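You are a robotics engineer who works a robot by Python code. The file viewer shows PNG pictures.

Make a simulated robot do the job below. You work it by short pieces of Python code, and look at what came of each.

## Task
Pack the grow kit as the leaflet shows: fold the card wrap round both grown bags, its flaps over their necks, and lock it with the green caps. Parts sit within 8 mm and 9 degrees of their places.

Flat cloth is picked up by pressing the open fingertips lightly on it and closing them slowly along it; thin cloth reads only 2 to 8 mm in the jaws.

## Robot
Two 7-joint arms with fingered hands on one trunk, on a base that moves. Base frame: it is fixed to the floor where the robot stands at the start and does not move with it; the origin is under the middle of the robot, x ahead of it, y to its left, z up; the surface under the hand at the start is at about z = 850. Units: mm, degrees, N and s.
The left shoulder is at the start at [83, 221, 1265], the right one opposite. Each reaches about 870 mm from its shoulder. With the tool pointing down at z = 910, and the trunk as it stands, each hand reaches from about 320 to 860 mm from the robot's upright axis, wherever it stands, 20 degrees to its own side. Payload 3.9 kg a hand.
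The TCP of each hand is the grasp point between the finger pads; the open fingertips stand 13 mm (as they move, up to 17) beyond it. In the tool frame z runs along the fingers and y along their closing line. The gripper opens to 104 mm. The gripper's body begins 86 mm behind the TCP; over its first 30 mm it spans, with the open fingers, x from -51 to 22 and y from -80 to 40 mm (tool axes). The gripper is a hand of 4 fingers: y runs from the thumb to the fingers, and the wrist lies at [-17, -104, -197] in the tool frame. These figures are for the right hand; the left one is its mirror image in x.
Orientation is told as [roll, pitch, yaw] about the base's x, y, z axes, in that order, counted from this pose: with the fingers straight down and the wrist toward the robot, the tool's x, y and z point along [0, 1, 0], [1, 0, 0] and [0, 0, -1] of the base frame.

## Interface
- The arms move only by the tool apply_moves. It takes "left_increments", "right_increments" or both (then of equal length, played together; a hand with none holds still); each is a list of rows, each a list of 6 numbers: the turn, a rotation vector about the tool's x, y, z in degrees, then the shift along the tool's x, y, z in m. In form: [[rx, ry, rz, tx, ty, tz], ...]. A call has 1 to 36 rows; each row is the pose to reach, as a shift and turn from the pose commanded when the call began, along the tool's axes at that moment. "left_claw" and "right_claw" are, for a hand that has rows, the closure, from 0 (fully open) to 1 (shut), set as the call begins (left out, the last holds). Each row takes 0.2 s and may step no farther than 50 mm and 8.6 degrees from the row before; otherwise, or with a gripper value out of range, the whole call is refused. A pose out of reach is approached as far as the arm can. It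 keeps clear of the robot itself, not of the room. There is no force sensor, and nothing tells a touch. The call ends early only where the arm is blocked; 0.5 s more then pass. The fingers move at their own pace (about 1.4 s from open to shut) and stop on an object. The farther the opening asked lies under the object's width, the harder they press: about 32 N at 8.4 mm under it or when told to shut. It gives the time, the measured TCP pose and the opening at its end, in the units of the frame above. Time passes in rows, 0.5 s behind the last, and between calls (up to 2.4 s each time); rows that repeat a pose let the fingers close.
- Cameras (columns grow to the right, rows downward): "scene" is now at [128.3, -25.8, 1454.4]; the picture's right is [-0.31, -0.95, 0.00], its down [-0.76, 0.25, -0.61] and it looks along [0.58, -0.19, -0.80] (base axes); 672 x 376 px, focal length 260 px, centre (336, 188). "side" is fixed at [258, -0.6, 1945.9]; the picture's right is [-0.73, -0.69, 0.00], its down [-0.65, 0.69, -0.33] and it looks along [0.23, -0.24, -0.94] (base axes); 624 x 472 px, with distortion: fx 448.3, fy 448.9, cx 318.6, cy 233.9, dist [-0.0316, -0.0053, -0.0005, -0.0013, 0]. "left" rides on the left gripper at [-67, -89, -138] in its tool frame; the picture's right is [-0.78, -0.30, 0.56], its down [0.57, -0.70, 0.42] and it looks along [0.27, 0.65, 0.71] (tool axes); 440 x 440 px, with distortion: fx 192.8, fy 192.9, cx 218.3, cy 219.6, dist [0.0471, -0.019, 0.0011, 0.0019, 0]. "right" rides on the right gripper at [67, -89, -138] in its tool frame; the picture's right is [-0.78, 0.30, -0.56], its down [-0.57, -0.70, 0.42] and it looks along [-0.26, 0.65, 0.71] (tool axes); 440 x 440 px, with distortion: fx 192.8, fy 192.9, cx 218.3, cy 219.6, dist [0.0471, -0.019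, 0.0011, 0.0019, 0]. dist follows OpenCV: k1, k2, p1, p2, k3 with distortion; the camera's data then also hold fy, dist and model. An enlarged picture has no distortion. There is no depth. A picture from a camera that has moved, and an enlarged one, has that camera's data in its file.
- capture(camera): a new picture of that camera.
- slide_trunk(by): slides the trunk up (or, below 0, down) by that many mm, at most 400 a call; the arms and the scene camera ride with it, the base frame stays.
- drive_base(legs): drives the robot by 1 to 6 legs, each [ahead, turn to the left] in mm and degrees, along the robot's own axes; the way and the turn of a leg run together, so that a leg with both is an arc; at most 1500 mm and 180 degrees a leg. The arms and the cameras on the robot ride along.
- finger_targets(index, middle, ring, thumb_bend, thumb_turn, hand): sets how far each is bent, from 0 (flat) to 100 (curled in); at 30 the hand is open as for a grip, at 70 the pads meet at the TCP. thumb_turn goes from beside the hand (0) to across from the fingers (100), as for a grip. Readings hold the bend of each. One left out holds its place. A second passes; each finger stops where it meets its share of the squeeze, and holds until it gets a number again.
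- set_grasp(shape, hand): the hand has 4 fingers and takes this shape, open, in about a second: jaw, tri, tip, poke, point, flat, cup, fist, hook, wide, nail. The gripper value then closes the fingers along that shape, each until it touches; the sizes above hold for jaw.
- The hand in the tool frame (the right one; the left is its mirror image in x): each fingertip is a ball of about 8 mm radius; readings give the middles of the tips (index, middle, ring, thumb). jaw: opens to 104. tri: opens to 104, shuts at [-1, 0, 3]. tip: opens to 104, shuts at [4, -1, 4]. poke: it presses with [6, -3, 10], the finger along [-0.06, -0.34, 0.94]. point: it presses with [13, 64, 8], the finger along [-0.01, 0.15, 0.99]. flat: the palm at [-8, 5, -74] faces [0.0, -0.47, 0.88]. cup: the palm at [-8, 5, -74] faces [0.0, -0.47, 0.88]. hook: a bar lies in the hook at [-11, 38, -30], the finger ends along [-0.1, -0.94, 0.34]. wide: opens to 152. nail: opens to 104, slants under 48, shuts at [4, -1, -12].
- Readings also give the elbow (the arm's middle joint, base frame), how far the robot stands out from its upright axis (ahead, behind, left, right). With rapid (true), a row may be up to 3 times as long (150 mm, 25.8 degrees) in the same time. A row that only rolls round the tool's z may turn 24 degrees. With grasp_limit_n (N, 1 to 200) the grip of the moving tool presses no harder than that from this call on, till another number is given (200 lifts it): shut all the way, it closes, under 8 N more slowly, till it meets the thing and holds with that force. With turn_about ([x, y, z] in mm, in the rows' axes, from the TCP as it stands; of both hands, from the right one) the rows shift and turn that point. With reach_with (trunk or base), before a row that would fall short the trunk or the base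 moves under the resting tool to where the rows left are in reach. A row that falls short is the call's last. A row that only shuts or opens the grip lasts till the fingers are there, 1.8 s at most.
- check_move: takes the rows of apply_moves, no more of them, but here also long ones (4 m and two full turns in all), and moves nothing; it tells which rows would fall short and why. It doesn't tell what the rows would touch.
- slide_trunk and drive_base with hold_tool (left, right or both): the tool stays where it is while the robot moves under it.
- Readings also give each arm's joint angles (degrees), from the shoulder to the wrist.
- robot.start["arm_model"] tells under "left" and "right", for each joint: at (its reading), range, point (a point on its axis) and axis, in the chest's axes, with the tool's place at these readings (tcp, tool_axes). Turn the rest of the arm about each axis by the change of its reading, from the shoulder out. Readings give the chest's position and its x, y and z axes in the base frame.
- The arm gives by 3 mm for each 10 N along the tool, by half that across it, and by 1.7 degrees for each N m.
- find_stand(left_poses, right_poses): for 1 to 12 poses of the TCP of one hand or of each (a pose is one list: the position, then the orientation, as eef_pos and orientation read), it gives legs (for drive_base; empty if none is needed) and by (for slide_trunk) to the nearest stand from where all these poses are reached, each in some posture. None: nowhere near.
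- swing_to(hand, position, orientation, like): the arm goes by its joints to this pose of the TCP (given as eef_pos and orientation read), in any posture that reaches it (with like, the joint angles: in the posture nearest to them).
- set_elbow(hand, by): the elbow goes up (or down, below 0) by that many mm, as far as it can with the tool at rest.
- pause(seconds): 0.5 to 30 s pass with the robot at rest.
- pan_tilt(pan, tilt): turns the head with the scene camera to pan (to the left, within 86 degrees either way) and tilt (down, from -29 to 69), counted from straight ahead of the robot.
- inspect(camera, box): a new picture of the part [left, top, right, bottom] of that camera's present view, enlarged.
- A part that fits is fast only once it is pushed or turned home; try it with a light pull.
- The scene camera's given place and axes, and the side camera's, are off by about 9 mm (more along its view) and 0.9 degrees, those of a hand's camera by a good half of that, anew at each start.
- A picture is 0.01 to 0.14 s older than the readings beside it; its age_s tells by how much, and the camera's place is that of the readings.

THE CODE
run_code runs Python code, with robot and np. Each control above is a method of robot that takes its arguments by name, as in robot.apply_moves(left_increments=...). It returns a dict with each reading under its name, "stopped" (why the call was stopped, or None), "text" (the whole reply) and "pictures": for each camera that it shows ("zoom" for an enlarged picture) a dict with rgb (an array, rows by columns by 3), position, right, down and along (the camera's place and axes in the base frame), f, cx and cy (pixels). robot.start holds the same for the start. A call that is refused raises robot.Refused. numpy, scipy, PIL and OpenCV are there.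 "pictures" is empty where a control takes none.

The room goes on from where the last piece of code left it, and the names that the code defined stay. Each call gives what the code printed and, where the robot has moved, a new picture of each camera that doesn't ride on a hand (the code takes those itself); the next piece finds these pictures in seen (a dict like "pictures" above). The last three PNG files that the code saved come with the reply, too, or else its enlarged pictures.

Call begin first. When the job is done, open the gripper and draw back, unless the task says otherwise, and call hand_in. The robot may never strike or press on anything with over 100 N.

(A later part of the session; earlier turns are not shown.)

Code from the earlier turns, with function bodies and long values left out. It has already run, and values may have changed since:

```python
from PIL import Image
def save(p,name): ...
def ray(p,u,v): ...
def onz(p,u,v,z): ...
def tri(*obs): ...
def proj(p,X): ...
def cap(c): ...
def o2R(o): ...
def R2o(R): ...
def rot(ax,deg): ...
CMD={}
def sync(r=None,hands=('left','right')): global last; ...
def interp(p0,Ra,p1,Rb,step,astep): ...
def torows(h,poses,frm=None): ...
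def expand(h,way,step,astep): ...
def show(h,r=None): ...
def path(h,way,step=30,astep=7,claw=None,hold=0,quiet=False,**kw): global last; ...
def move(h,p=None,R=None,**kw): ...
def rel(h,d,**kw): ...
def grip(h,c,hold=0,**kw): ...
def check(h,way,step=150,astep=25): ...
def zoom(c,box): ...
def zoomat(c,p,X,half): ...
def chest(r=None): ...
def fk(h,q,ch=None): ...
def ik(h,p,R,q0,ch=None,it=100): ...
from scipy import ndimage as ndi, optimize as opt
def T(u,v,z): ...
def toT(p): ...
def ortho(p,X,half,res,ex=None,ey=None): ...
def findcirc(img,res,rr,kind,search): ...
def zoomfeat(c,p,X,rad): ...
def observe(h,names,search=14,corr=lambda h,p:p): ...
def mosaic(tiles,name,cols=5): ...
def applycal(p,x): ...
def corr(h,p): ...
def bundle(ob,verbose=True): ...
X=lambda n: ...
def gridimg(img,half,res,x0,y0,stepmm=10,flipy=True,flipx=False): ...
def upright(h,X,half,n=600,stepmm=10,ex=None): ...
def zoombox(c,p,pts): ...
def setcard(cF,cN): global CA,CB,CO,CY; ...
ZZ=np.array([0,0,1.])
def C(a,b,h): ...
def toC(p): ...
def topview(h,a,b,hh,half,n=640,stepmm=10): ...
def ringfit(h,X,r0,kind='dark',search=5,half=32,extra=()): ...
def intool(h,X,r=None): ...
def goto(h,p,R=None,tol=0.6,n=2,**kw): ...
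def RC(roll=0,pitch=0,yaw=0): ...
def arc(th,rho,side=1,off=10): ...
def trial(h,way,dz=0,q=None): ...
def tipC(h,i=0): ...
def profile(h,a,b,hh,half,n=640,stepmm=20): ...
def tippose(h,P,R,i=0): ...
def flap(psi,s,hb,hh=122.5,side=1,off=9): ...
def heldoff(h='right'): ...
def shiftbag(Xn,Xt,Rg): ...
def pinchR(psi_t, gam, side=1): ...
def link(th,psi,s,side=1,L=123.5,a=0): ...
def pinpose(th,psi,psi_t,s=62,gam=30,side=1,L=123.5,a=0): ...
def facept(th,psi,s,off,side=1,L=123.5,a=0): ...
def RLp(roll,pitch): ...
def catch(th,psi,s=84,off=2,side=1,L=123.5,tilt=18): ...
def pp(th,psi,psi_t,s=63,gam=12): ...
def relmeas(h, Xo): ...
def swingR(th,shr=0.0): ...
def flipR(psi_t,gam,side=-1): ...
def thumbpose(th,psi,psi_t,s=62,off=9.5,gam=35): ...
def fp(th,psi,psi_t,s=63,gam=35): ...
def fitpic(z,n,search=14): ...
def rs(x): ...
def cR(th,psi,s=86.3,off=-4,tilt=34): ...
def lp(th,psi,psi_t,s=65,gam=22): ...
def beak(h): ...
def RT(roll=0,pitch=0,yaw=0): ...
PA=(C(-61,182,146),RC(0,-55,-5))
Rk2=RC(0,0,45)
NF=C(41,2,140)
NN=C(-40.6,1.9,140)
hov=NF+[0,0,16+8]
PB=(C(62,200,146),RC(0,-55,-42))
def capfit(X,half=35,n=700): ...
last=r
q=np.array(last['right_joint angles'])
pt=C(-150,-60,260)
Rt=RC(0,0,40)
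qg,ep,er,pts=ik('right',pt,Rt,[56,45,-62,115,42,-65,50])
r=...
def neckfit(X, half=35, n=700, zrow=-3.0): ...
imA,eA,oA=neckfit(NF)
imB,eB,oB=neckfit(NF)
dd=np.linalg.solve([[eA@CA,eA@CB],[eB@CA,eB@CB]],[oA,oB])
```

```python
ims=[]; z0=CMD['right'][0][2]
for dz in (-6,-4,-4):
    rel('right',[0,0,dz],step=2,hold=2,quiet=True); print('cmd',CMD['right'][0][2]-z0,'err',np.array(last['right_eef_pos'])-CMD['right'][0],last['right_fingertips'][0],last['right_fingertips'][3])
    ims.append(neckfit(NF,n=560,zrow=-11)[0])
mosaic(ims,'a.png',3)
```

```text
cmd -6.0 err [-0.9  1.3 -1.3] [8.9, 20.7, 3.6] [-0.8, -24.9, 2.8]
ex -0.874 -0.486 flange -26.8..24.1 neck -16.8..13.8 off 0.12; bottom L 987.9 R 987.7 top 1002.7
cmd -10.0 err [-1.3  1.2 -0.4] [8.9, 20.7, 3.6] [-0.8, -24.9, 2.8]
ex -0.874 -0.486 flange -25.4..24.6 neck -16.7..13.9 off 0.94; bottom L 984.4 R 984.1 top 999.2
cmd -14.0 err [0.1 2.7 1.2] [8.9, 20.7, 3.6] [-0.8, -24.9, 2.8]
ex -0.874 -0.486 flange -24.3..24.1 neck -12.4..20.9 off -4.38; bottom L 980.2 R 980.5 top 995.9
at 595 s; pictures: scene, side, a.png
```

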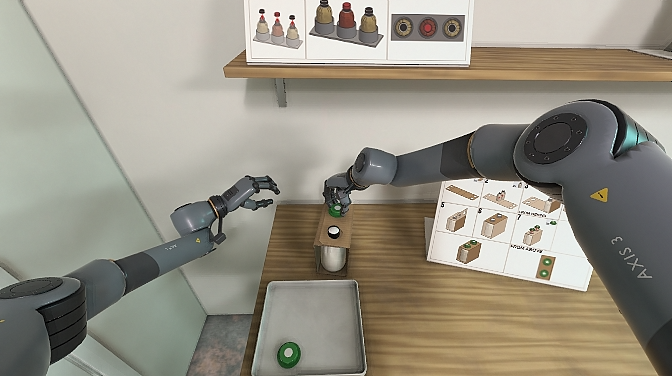

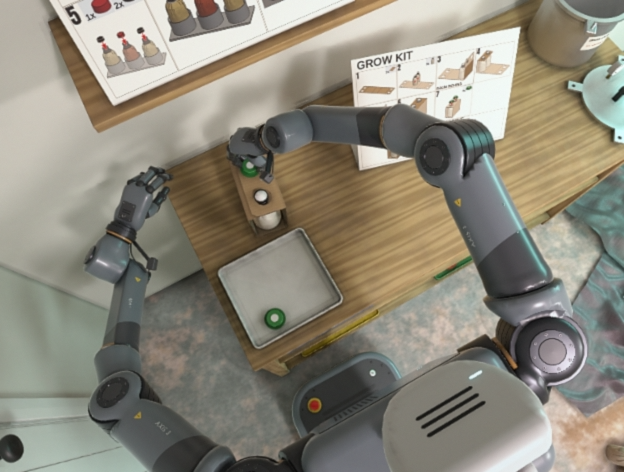

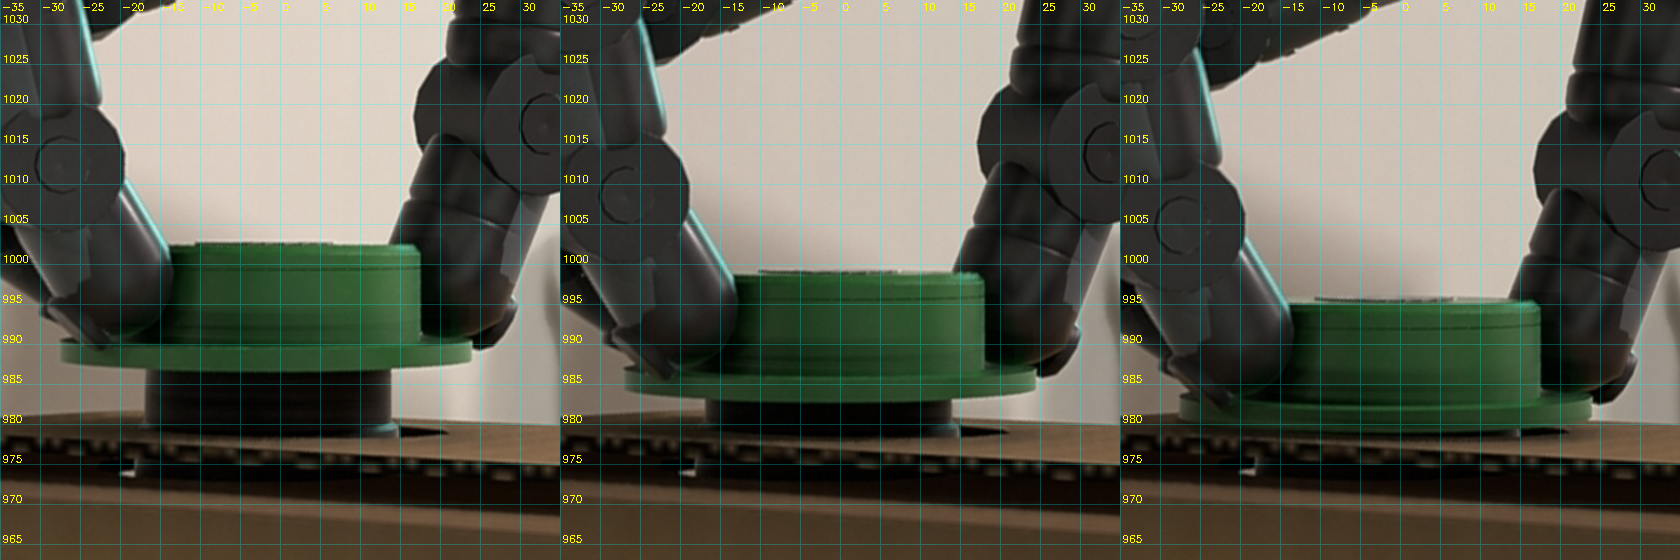

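```python
ims=[]
for dz in (-2.5,-2.5,-2.5):
    rel('right',[0,0,dz],step=1.5,hold=2,quiet=True); print('cmd',CMD['right'][0][2]-z0,'err',np.array(last['right_eef_pos'])-CMD['right'][0],last['right_fingertips'][0],last['right_fingertips'][3])
    ims.append(neckfit(NF,n=560,zrow=-11)[0])
mosaic(ims,'a.png',3)
```

```text
cmd -16.5 err [0.2 2.8 3.2] [8.9, 20.7, 3.6] [-0.8, -24.9, 2.8]
ex -0.873 -0.487 flange -24.6..24.1 neck -14.4..20.3 off -3.19; bottom L 980.2 R 980.0 top 995.5
cmd -19.0 err [1.1 2.2 3. ] [9.2, 19.7, 3.8] [-1.3, -25.9, 2.9]
ex -0.873 -0.488 flange -23.3..24.6 neck -11.8..20.9 off -3.94; bottom L 980.0 R 980.1 top 995.5
cmd -21.5 err [1.2 2.2 5.4] [9.2, 19.7, 3.8] [-0.1, -25.9, 2.9]
ex -0.870 -0.493 flange -23.2..24.6 neck -20.9..20.9 off 0.69; bottom L 979.9 R 980.1 top 995.9
at 598 s; pictures: scene, side, a.png
```

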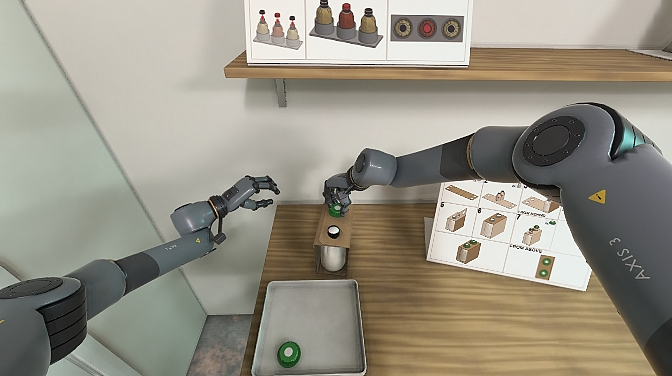

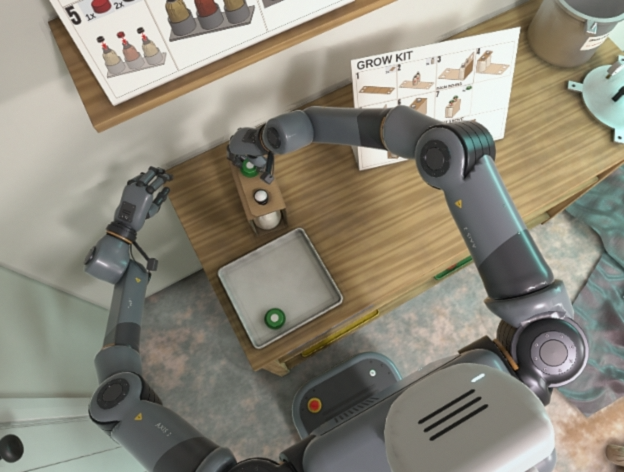

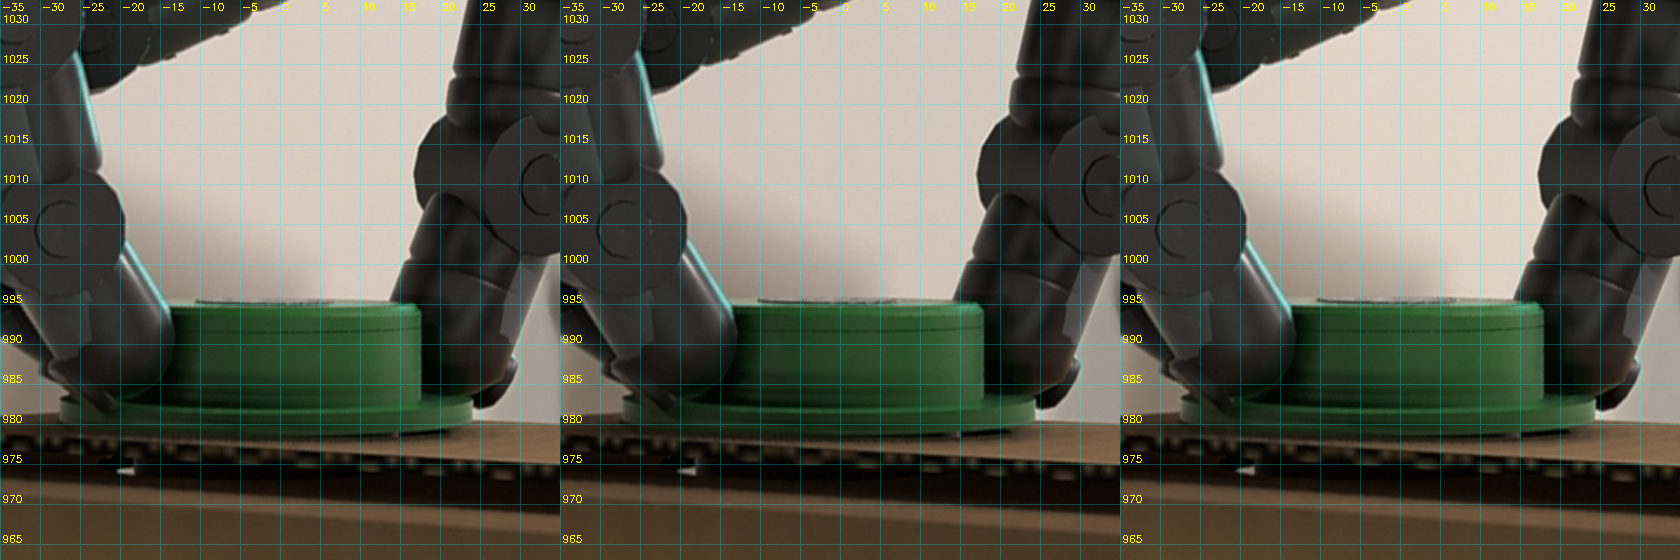

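```python
print(CMD['right'][0], toC(CMD['right'][0]), z0)
print({k:v for k,v in last.items() if k not in('pictures','text')})
```

```text
[ 727.6 -259.9  988.5] [ 44.    2.  136.5] 1010.0414995297986
{'stopped': None, 't': 597.7, 'left_eef_pos': [831.6, -89.5, 999.5], 'left_orientation': [0.0, -54.8, -68.8], 'left_finger_gap': 20.9, 'left_shape': 'tri', 'left_bend': [62.0, 62.0, 95.0, 62.0, 100.0], 'left_fingertips': [[-8.0, 17.5, 3.6], [10.9, 18.3, 4.0], [29.3, -7.9, -54.5], [-0.1, -19.3, 2.9]], 'left_joint angles': [50.7, 44.5, -77.0, 48.2, 33.1, 48.8, 42.4], 'left_elbow': [470.5, 232.5, 1166.5], 'right_eef_pos': [728.8, -257.7, 993.9], 'right_orientation': [-0.7, -1.4, 17.8], 'right_finger_gap': 26.6, 'right_shape': 'tri', 'right_bend': [60.0, 61.0, 100.0, 60.0, 100.0], 'right_fingertips': [[9.2, 19.7, 3.8], [-11.2, 20.7, 3.3], [-30.1, -4.0, -63.6], [-0.1, -25.9, 2.9]], 'right_joint angles': [102.4, 29.6, -136.3, 63.3, -10.6, 14.2, 144.6], 'right_elbow': [340.9, -375.1, 1365.6], "right joints allow a turn about the tool's z of": [10.0, -40.0], 'trunk travel left (down, up)': [-742.0, 198.0], 'robot x, y, heading': [64.6, -20.8, -19.3], 'stands out': [780.0, 235.0, 435.0, 315.0], 'chest position': [63.2, -21.2, 1289.8], 'chest axes': [[0.945, -0.327, 0.0016], [0.327, 0.945, 0.0001], [-0.0016, 0.0005, 1.0]], 'head pan, tilt': [0.0, 38.0]}
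at 598 s; pictures: none, as the robot has not moved
```

```python
im,z,ex=upright('left',NF+[0,0,-3],35,n=700,stepmm=5)
Image.fromarray(im).save('a.png')
p=cap('left'); save(p,'b.png')
save(cap('side'),'c.png')
print(NF, toC(last['right_eef_pos']))
```

```text
[ 724.9 -258.5  992. ] [ 44.1   4.5 141.9]
at 598 s; pictures: a.png, b.png, c.png
```

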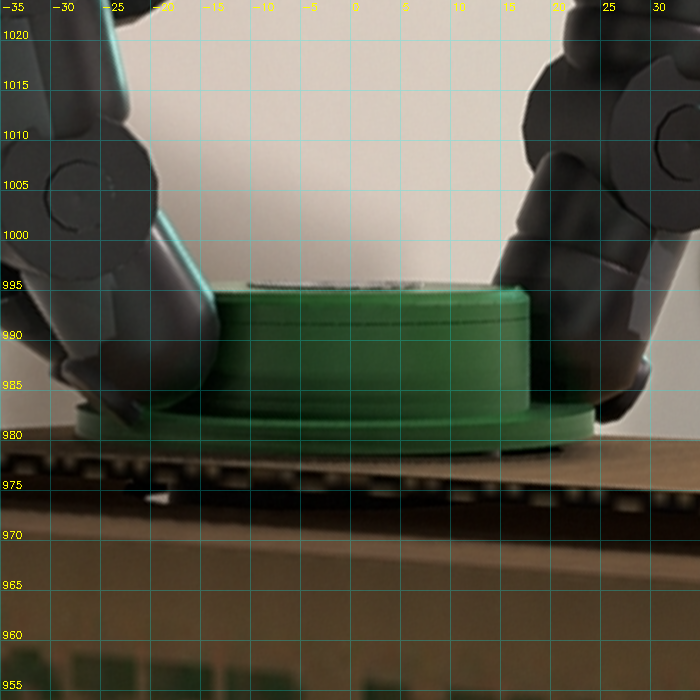

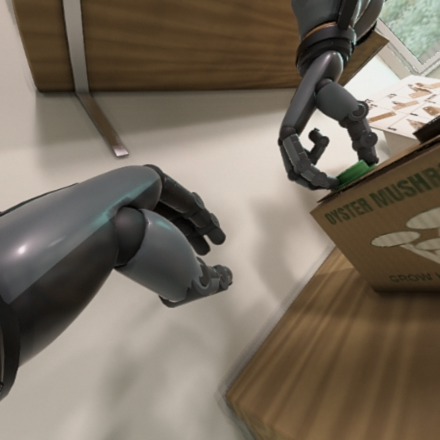

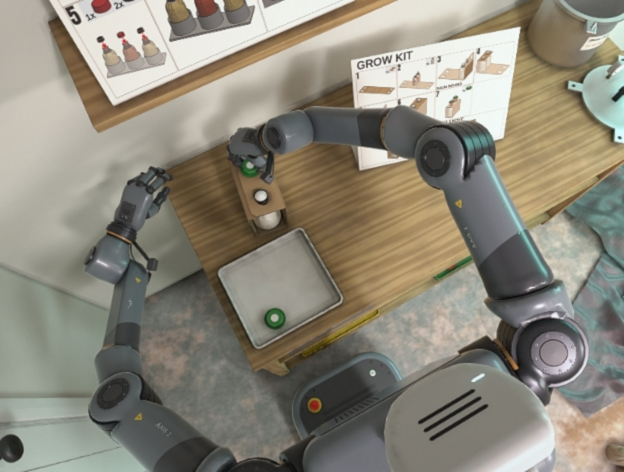

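```python
ims=[im]
for d in (2.5,2.5):
    rel('right',[0,0,-d],hold=2,quiet=True)
    print('cmd',CMD['right'][0][2],'meas',last['right_eef_pos'],last['right_finger_gap'],last['right_orientation'])
    im,z,ex=upright('left',NF+[0,0,-3],35,n=700,stepmm=5); ims.append(im)
mosaic([i[200:550] for i in ims],'a.png',cols=1)
```

```text
cmd 986.0414995297986 meas [728.9, -257.8, 993.8] 26.6 [-0.8, -1.5, 17.8]
cmd 983.5414995297986 meas [728.7, -257.8, 993.6] 27.7 [-0.9, -1.8, 17.7]
at 599 s; pictures: scene, side, a.png
```

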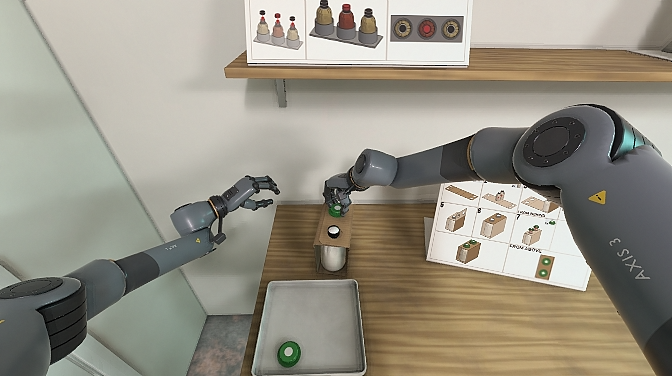

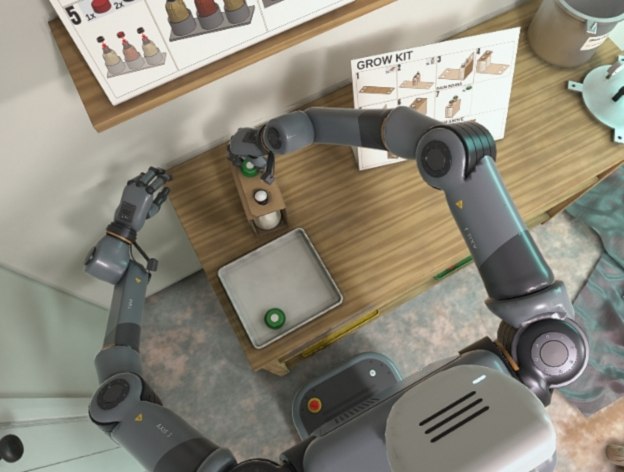

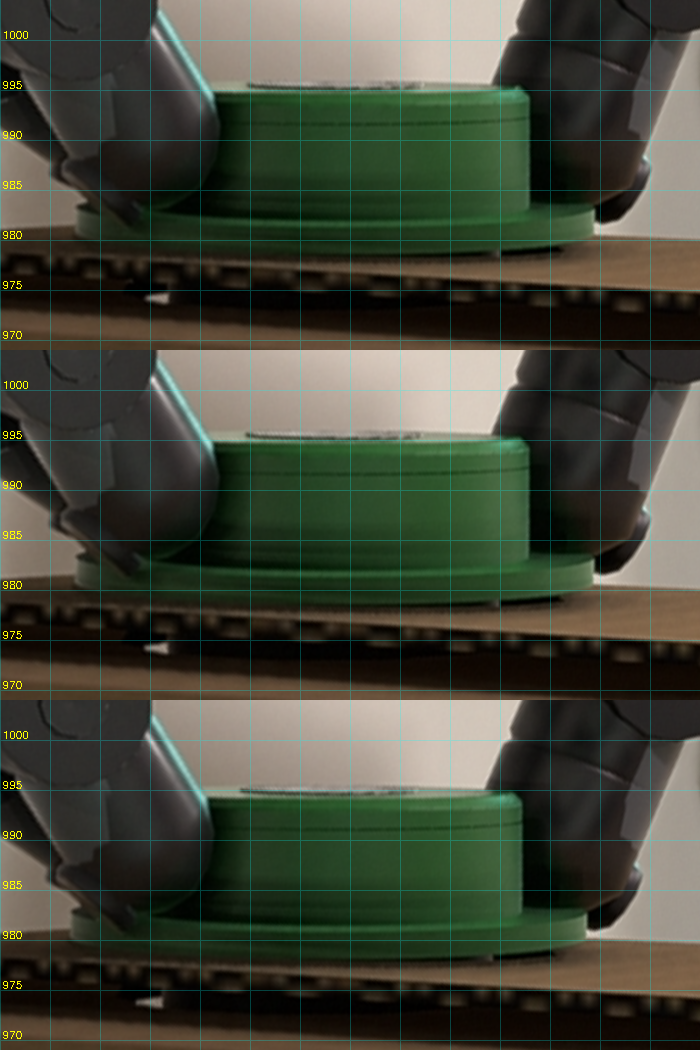

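```python
ims=[]
def zm(cam='left',X=None,half=45):
    im,z,ex=upright(cam,X,half,n=720,stepmm=5); return im
base_side=None
for zt in (990,995,998):
    p=CMD['right'][0].copy(); p[2]=zt
    move('right',p,hold=2,quiet=True)
    print('cmd',CMD['right'][0][2],'meas',last['right_eef_pos'],last['right_finger_gap'],last['right_orientation'])
    im,z,ex=upright('left',NF+[0,0,-3],35,n=700,stepmm=5); ims.append(im)
    if zt>=995:
        s=corr('scene',cap('scene')); zz=zoomfeat('scene',s,C(0,0,70),130); save(zz,'s%d.png'%zt)
mosaic([i[200:550] for i in ims],'a.png',cols=1)
```

```text
cmd 990.0 meas [728.7, -257.8, 993.9] 27.5 [-0.8, -1.4, 17.8]
cmd 995.0 meas [728.3, -257.9, 994.1] 27.6 [-0.8, -1.1, 17.9]
cmd 998.0 meas [726.8, -258.9, 995.7] 27.5 [-0.7, -0.9, 17.9]
at 602 s; pictures: scene, side, s995.png, s998.png, a.png
```

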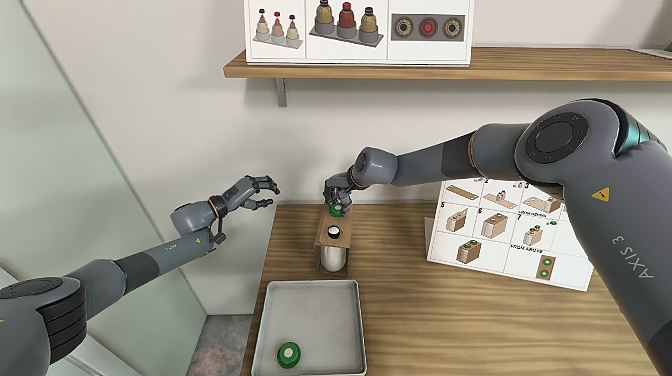

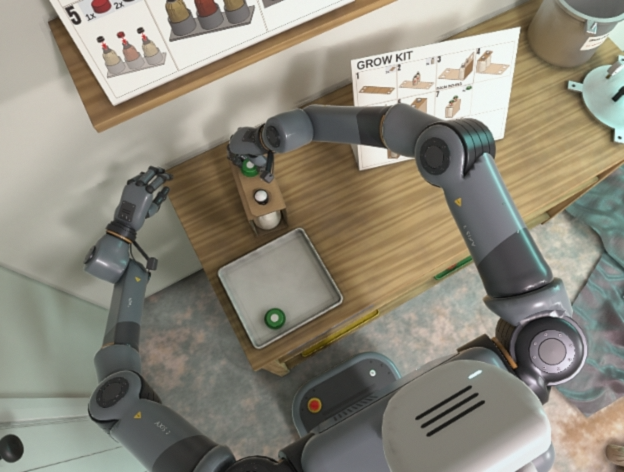

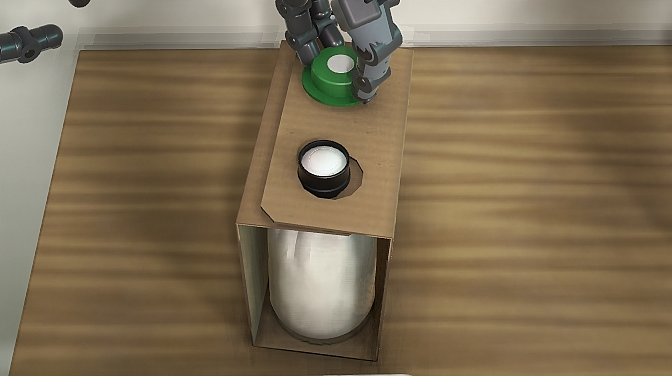

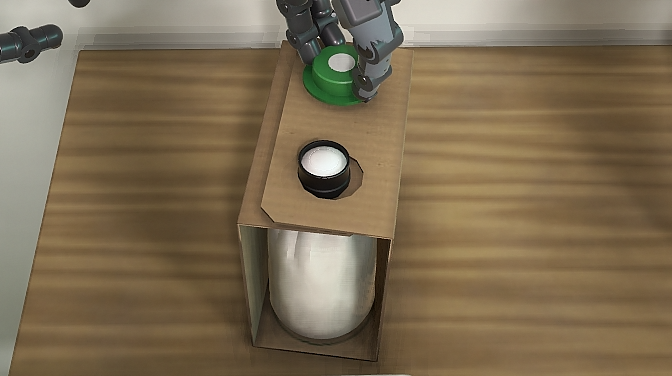

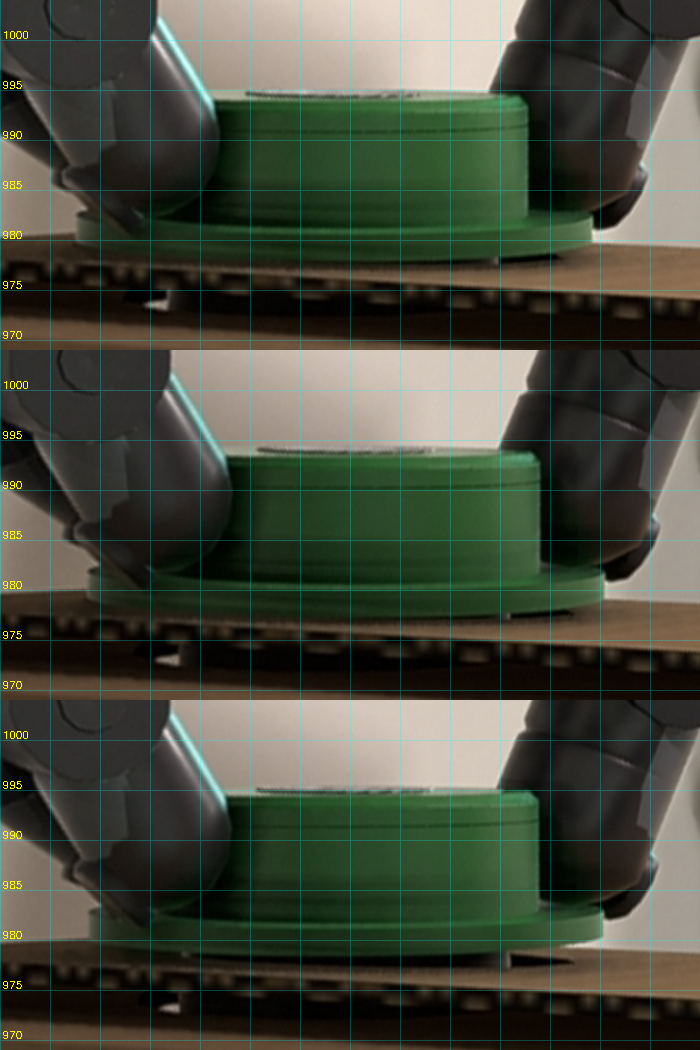

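```python
ims=[]
im,z,ex=upright('left',NF+[0,0,-15],35,n=700,stepmm=5); ims.append(im)
for zt in (1000.5,):
    p=CMD['right'][0].copy(); p[2]=zt
    move('right',p,hold=2,quiet=True)
    print('cmd',CMD['right'][0],'meas',last['right_eef_pos'],last['right_finger_gap'],last['right_orientation'])
    im,z,ex=upright('left',NF+[0,0,-15],35,n=700,stepmm=5); ims.append(im)
ims=[np.clip(255*(i/255.)**0.6,0,255).astype(np.uint8) for i in ims]
mosaic([i[100:550] for i in ims],'a.png',cols=1)
```

```text
cmd [ 727.6 -259.9 1000.5] meas [727.1, -260.1, 998.1] 27.5 [-0.7, -0.9, 17.9]
at 602 s; pictures: scene, side, a.png
```

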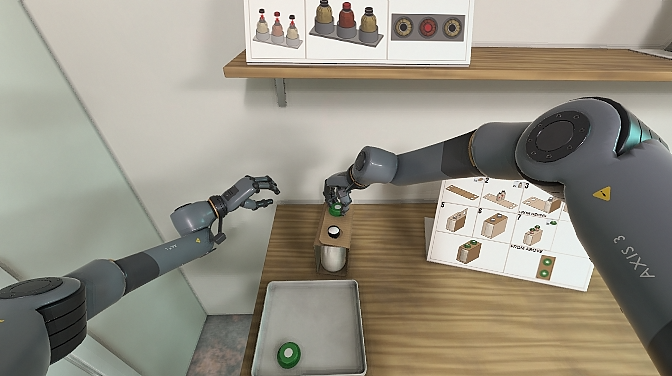

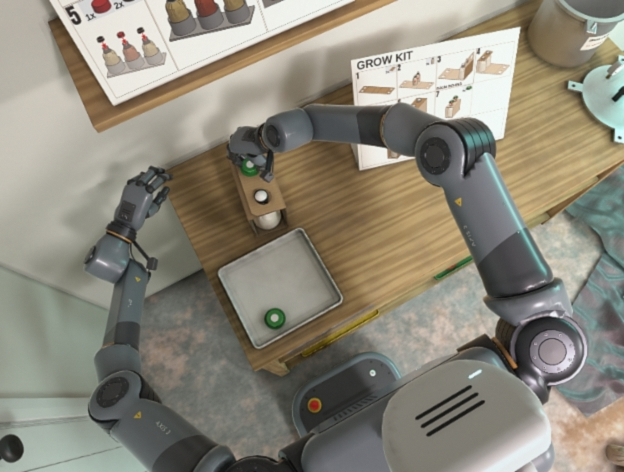

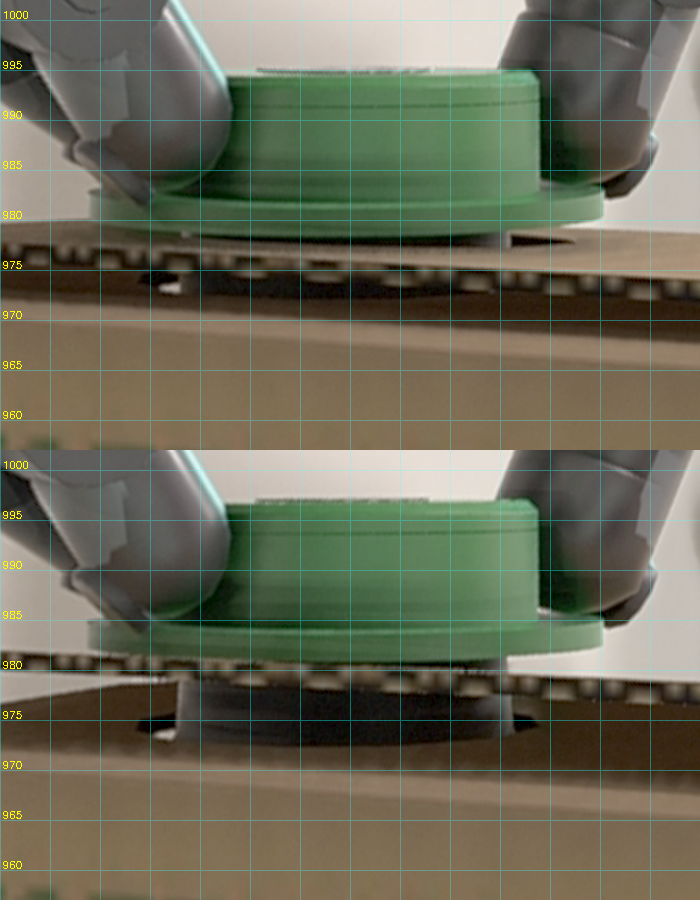

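```python
Xc=NF.copy(); Xc[2]=999.5
Xo,im1,z=ringfit('side',Xc,8.9,kind='disc')
Xo2,im2,z=ringfit('scene',Xc,8.9,kind='disc')
Xn,im3,z=ringfit('side',NN,14,kind='dark')
im4=topview('side',0,0,126,110,n=800)
mosaic([im1,im2,im3],'a.png',cols=3)
Image.fromarray(im4 if isinstance(im4,np.ndarray) else im4[0]).save('b.png')
```

```text
ring [ 725.  -258.5  999.5] C [ 41.1   2.1 147.5] r 8.6 s 7.7
ring [ 730.9 -258.5  999.5] C [ 46.3   4.7 147.5] r 9.0 s 10.0
ring [ 663.5 -211.1  992. ] C [-35.2  16.5 140. ] r 3.9 s 5.1
at 602 s; pictures: a.png, b.png
```

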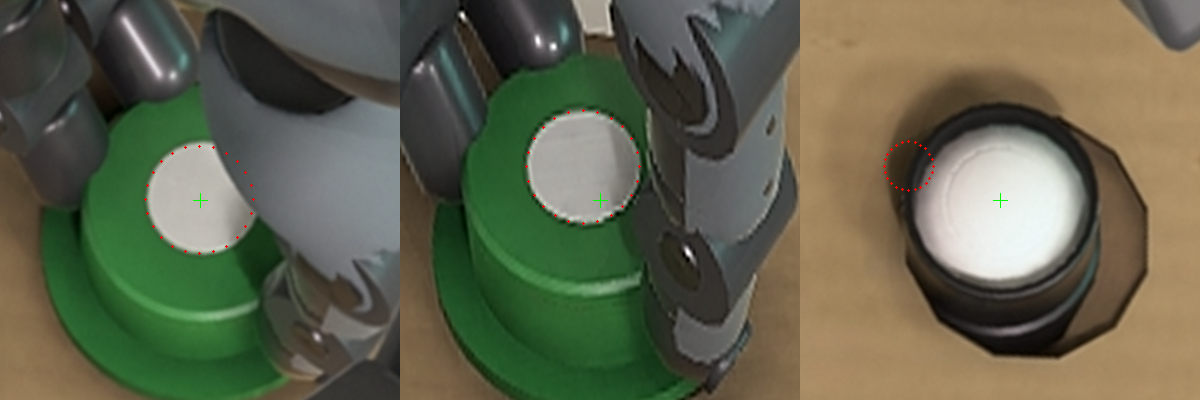

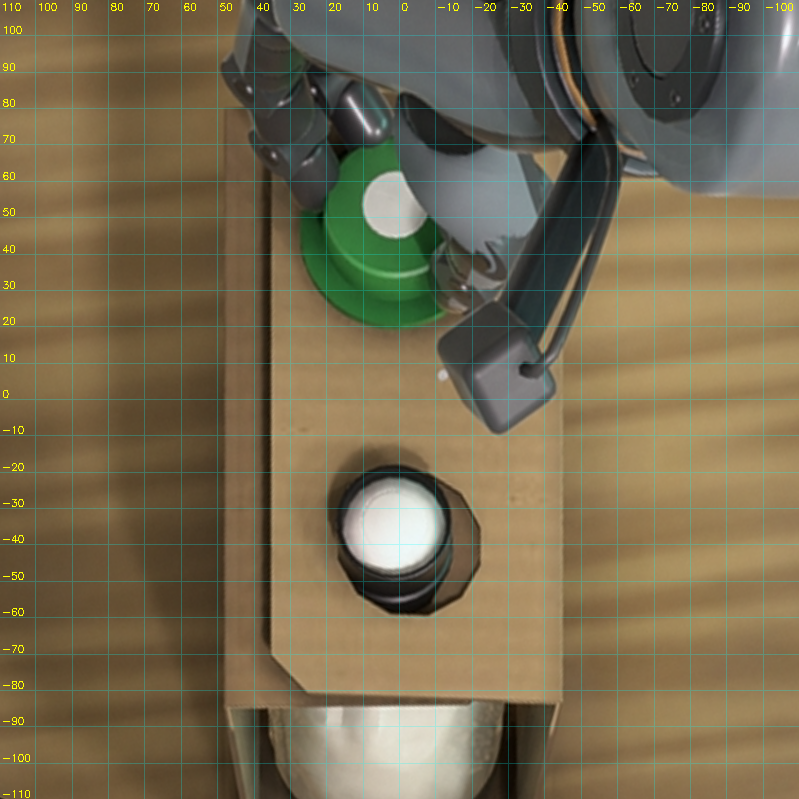

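```python
rel('right',-2.5*CB+[0,0,-1.5],hold=2,quiet=True)
print('cmd',toC(CMD['right'][0]),'meas',toC(last['right_eef_pos']),last['right_orientation'])
Xc=NF.copy(); Xc[2]=998
Xo,im1,z=ringfit('side',Xc,8.9,kind='disc')
for zt in (996.5,994.5):
    p=CMD['right'][0].copy(); p[2]=zt
    move('right',p,hold=2,quiet=True)
    print('cmd',toC(CMD['right'][0]),'meas',toC(last['right_eef_pos']),last['right_orientation'])
Xc[2]=995.5
Xo,im2,z=ringfit('side',Xc,8.9,kind='disc')
mosaic([im1,im2],'a.png',cols=2)
im4=topview('side',0,0,126,110,n=800)
Image.fromarray(im4 if isinstance(im4,np.ndarray) else im4[0]).save('b.png')
```

```text
cmd [ 44.   -0.5 147. ] meas [ 43.2  -0.9 146.4] [-0.8, -1.0, 17.9]
ring [ 724.2 -261.4  998. ] C [ 41.7  -0.9 146. ] r 8.7 s 8.0
cmd [ 44.   -0.5 144.5] meas [ 43.7   0.1 142.5] [-0.8, -1.0, 17.9]
cmd [ 44.   -0.5 142.5] meas [ 43.9   0.1 142.4] [-0.8, -1.0, 17.9]
ring [ 724.2 -261.1  995.5] C [ 41.5  -0.6 143.5] r 8.6 s 7.8
at 604 s; pictures: scene, side, a.png, b.png
```

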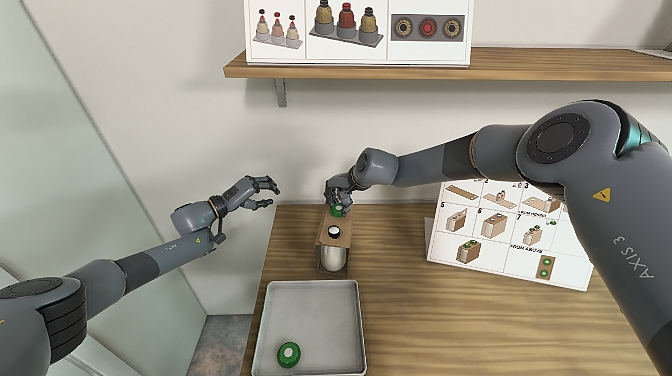

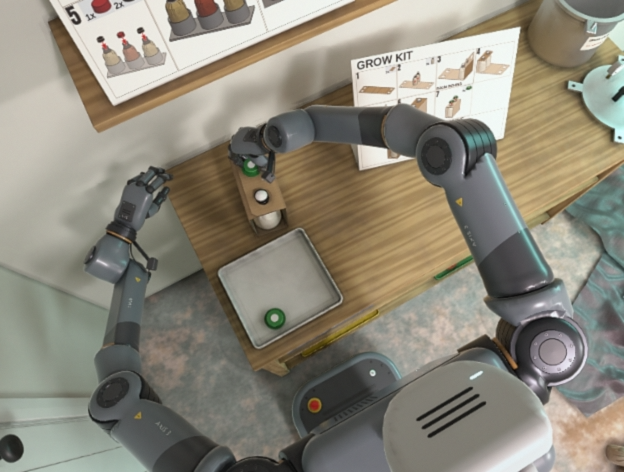

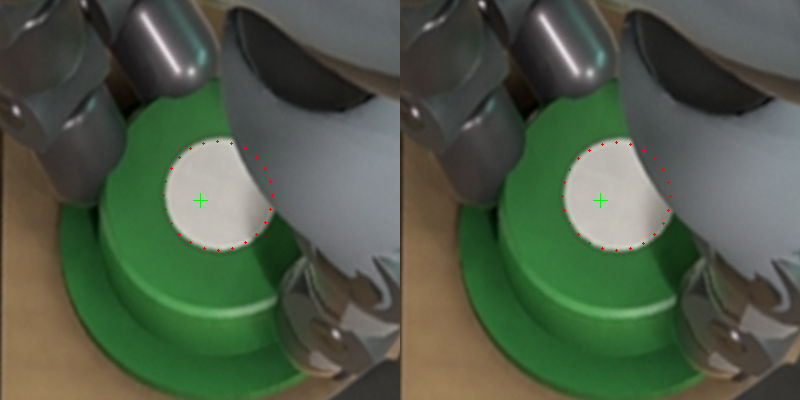

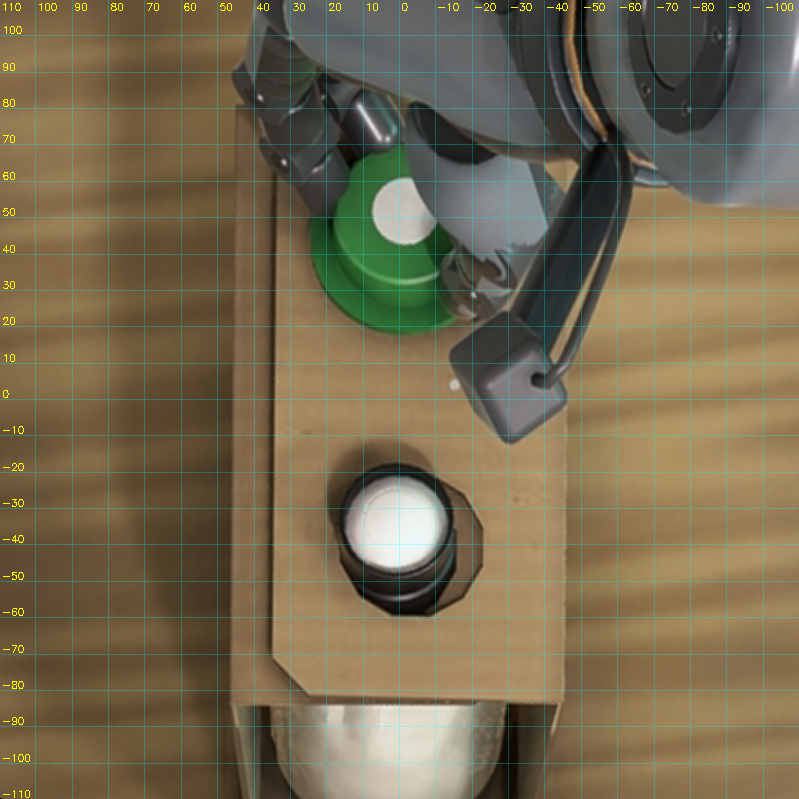

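```python
grip('right',0.58,hold=1,quiet=True); print(last['right_finger_gap'])
grip('right',0.48,hold=1,quiet=True); print(last['right_finger_gap'])
rel('right',[0,0,25],step=8,quiet=True)
rel('right',[0,0,35],step=15)
im,z,ex=upright('left',NF+[0,0,-10],45,n=720,stepmm=5)
Image.fromarray(im).save('a.png')
print(last['right_joint angles'],last['right_elbow'])
```

```text
45.3
52.5
right t 608.9 pos [725.0, -261.6, 1053.4] ori [-0.8, -1.0, 17.9] gap 52.5 err [-1.5  0.5 -1.1] J [110.8, 32.7, -138.5, 68.0, -10.0, 18.0, 147.0] elb [325.7, -376.0, 1407.6] stop None
[110.8, 32.7, -138.5, 68.0, -10.0, 18.0, 147.0] [325.7, -376.0, 1407.6]
at 609 s; pictures: scene, side, a.png
```

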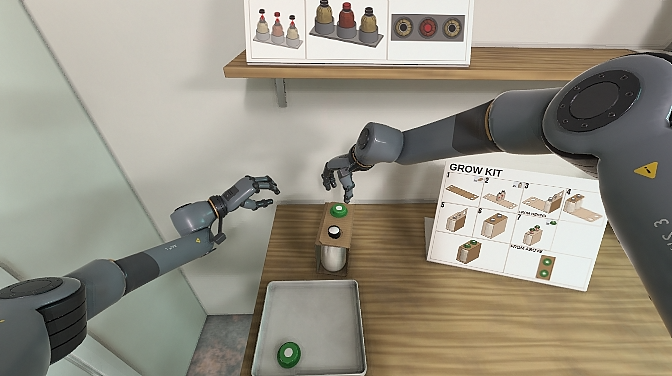

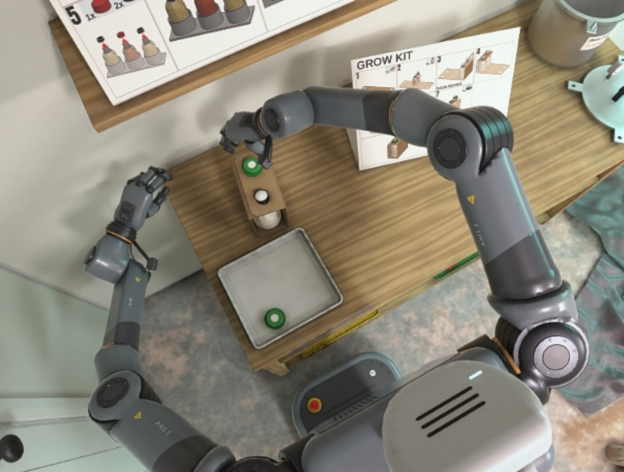

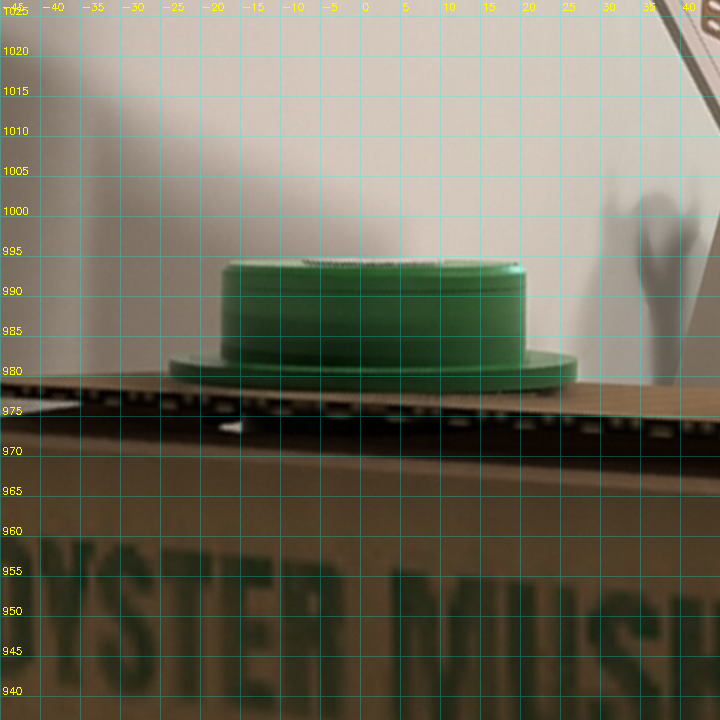

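```python
Xc=NF.copy(); Xc[2]=995.5
Xo,im1,z=ringfit('side',Xc,8.9,kind='disc')
im4=topview('side',0,0,126,110,n=800)
Image.fromarray(im4 if isinstance(im4,np.ndarray) else im4[0]).save('b.png')
K=np.array([451.5,-50.2,869.3])
Ko,im2,z=ringfit('side',K,8.9,kind='disc')
mosaic([im1,im2],'a.png',cols=2)
print(robot.start['arm_model']['right'])
```

```text
ring [ 723.4 -262.4  995.5] C [ 41.4  -2.2 143.5] r 9.0 s 11.6
ring [451.6 -50.2 869.3] C [-297.    64.3   17.3] r 9.0 s 9.8
{'at': [10.89, 146.6, -50.27, 129.6, 6.08, 7.39, 119.0], 'range': [[-66.0, 170.0], [-23.0, 147.0], [-147.0, 147.0], [2.0, 144.0], [-164.0, 164.0], [-115.0, 115.0], [-172.0, 172.0]], 'point': [[69.8, -153.5, 0.1], [73.7, -222.9, 0.4], [63.3, -270.9, 71.9], [61.0, -401.0, 229.8], [142.9, -437.3, 160.8], [335.7, -433.4, 18.4], [368.8, -433.3, -25.6]], 'axis': [[0.0, -0.9553, 0.2956], [-0.982, -0.0559, -0.1807], [-0.1201, -0.5538, 0.8239], [0.6618, 0.574, 0.4823], [0.6467, -0.1117, -0.7545], [0.6982, 0.4848, 0.5267], [0.6019, 0.0008, -0.7986]], 'slides': [False, False, False, False, False, False, False], 'tcp': [440.2, -416.4, -178.2], 'tool_axes': [[-0.0005, 1.0, 0.0006], [1.0, 0.0005, 0.0001], [0.0001, 0.0006, -1.0]]}
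at 609 s; pictures: b.png, a.png
```

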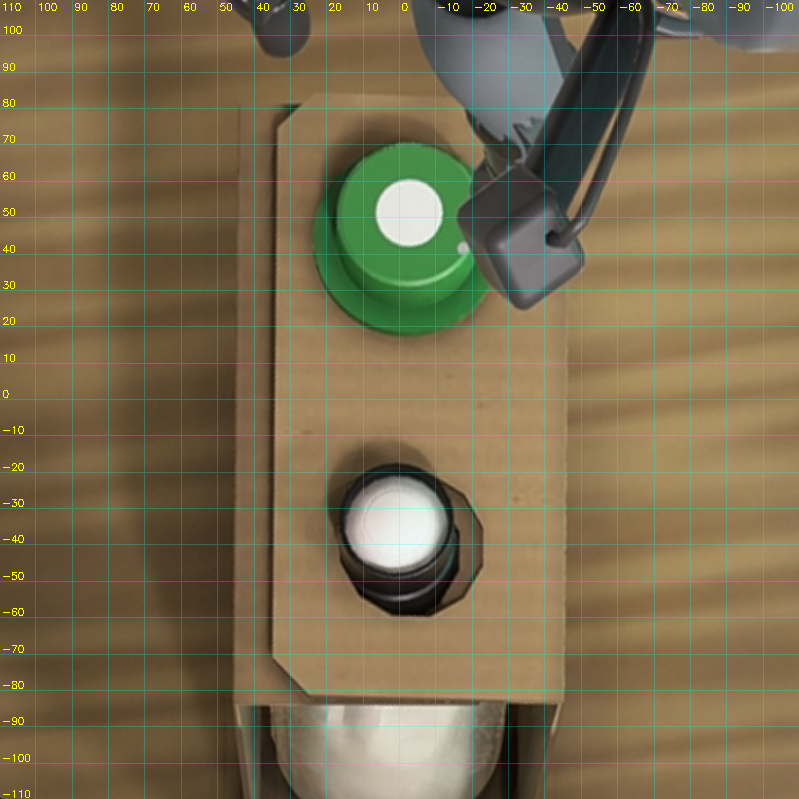

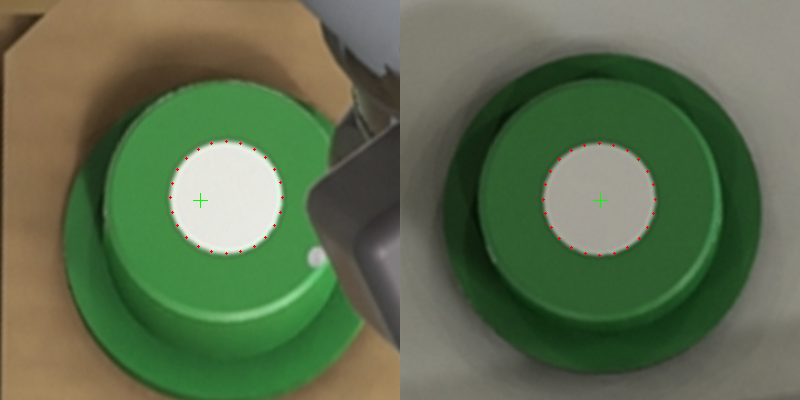

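```python
NF=C(41.4,-2.2,140)
Rk=RT(0,0,78); pk=np.r_[451.6,-50.2,867.8]-Rk@[-1,-1.8,0]
way=[(C(-60,0,200),RC(0,0,50)),(C(-170,30,190),RC(0,0,65)),(pk+[0,0,130],Rk),(pk+[0,0,70],Rk),(pk,Rk)]
print(R2o(Rk),R2o(RC(0,0,45)))
print(check('right',way,step=60))
trial('right',way)
```

```text
[ 0.   0.  58.7] [ 0.   0.  18.1]
every row is in reach
right fingertips at the last pose, as now bent (base frame): [[461.0, -12.0, 863.0], [479.0, -23.0, 863.0], [473.0, -69.0, 921.0], [433.0, -77.0, 864.0]]
 q [ 123.   38. -144.   99.   18.    3.  119.] e 0.0 0.0 elbT [ 400. -255. 1469.] wristT [ 603.  -76. 1249.]
 q [ 118.   46. -129.  119.   44.  -12.   77.] e 0.0 0.0 elbT [ 400. -296. 1453.] wristT [ 522.  -46. 1239.]
 q [  93.   45. -107.  129.   46.  -29.   49.] e 0.0 0.0 elbT [ 428. -319. 1345.] wristT [ 437.   -2. 1194.]
 q [ 69.  42. -96. 124.  42. -39.  35.] e 0.0 0.0 elbT [ 414. -338. 1233.] wristT [ 437.   -2. 1134.]
 q [ 51.  37. -89. 115.  36. -41.  23.] e 0.0 0.0 elbT [ 376. -337. 1148.] wristT [ 437.   -2. 1064.]
at 609 s; pictures: scene, side
```

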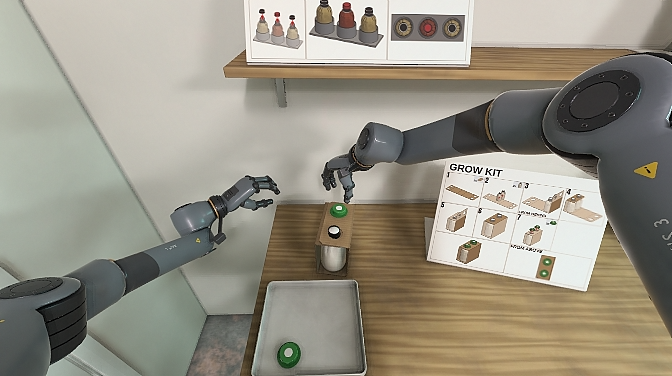

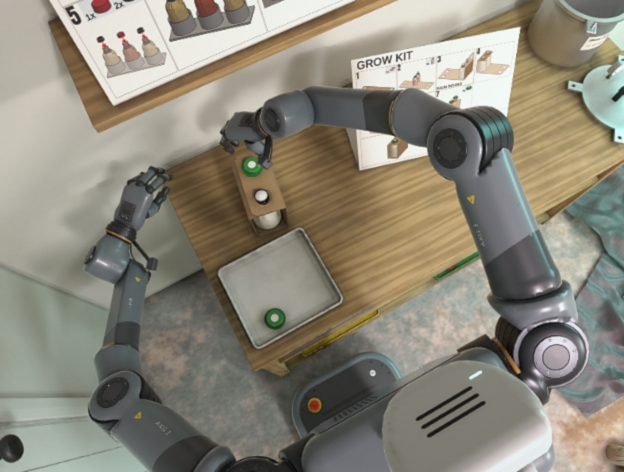

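```python
ok=path('right',way[:2],step=25,astep=5)
if ok: ok=path('right',way[2:4],step=25,astep=5)
```

```text
right t 611.4 pos [550.1, -136.2, 1041.3] ori [-0.1, 0.1, 37.9] gap 52.5 err [ 0.7  2.  -0.7] J [122.7, 41.0, -136.9, 108.1, -19.2, 2.0, 143.6] elb [287.2, -383.8, 1474.2] stop None
right t 613.5 pos [452.2, -48.5, 936.2] ori [-0.2, -0.2, 58.8] gap 52.5 err [ 0.5 -0.4 -1.6] J [108.9, 28.0, -132.0, 109.1, -33.3, -7.8, 140.2] elb [341.2, -357.2, 1394.2] stop None
at 614 s; pictures: scene, side
```

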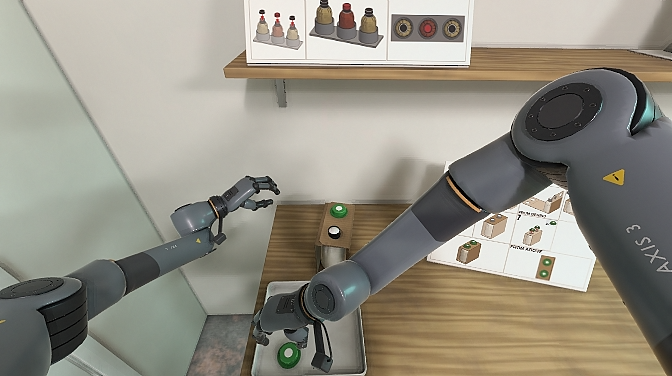

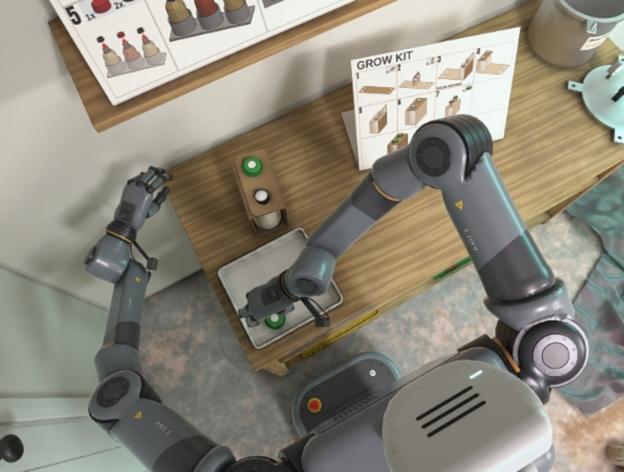

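```python
r=robot.set_elbow(hand='right',by=-120); last=r
print(r['text'][:300]); print(r['right_joint angles'],r['right_elbow'],r['right_eef_pos'],r['right_orientation'])
```

```text
t: 615.4
left_eef_pos: [833.7, -89.6, 998.7]
left_orientation: [-0.1, -54.7, -68.8]
left_finger_gap: 20.9
left_shape: tri
left_bend: [62.0, 62.0, 95.0, 62.0, 100.0]
left_fingertips: [[-8.0, 17.5, 3.6], [10.9, 18.3, 4.0], [29.3, -7.9, -54.5], [-0.1, -19.3, 2.9]]
left_joint angles: [51.1, 44.6, -78.1,
[80.4, 41.1, -106.8, 122.5, 36.2, -30.3, 48.1] [302.6, -445.8, 1280.1] [451.5, -47.5, 937.1] [0.0, 0.0, 58.9]
at 615 s; pictures: scene, side
```

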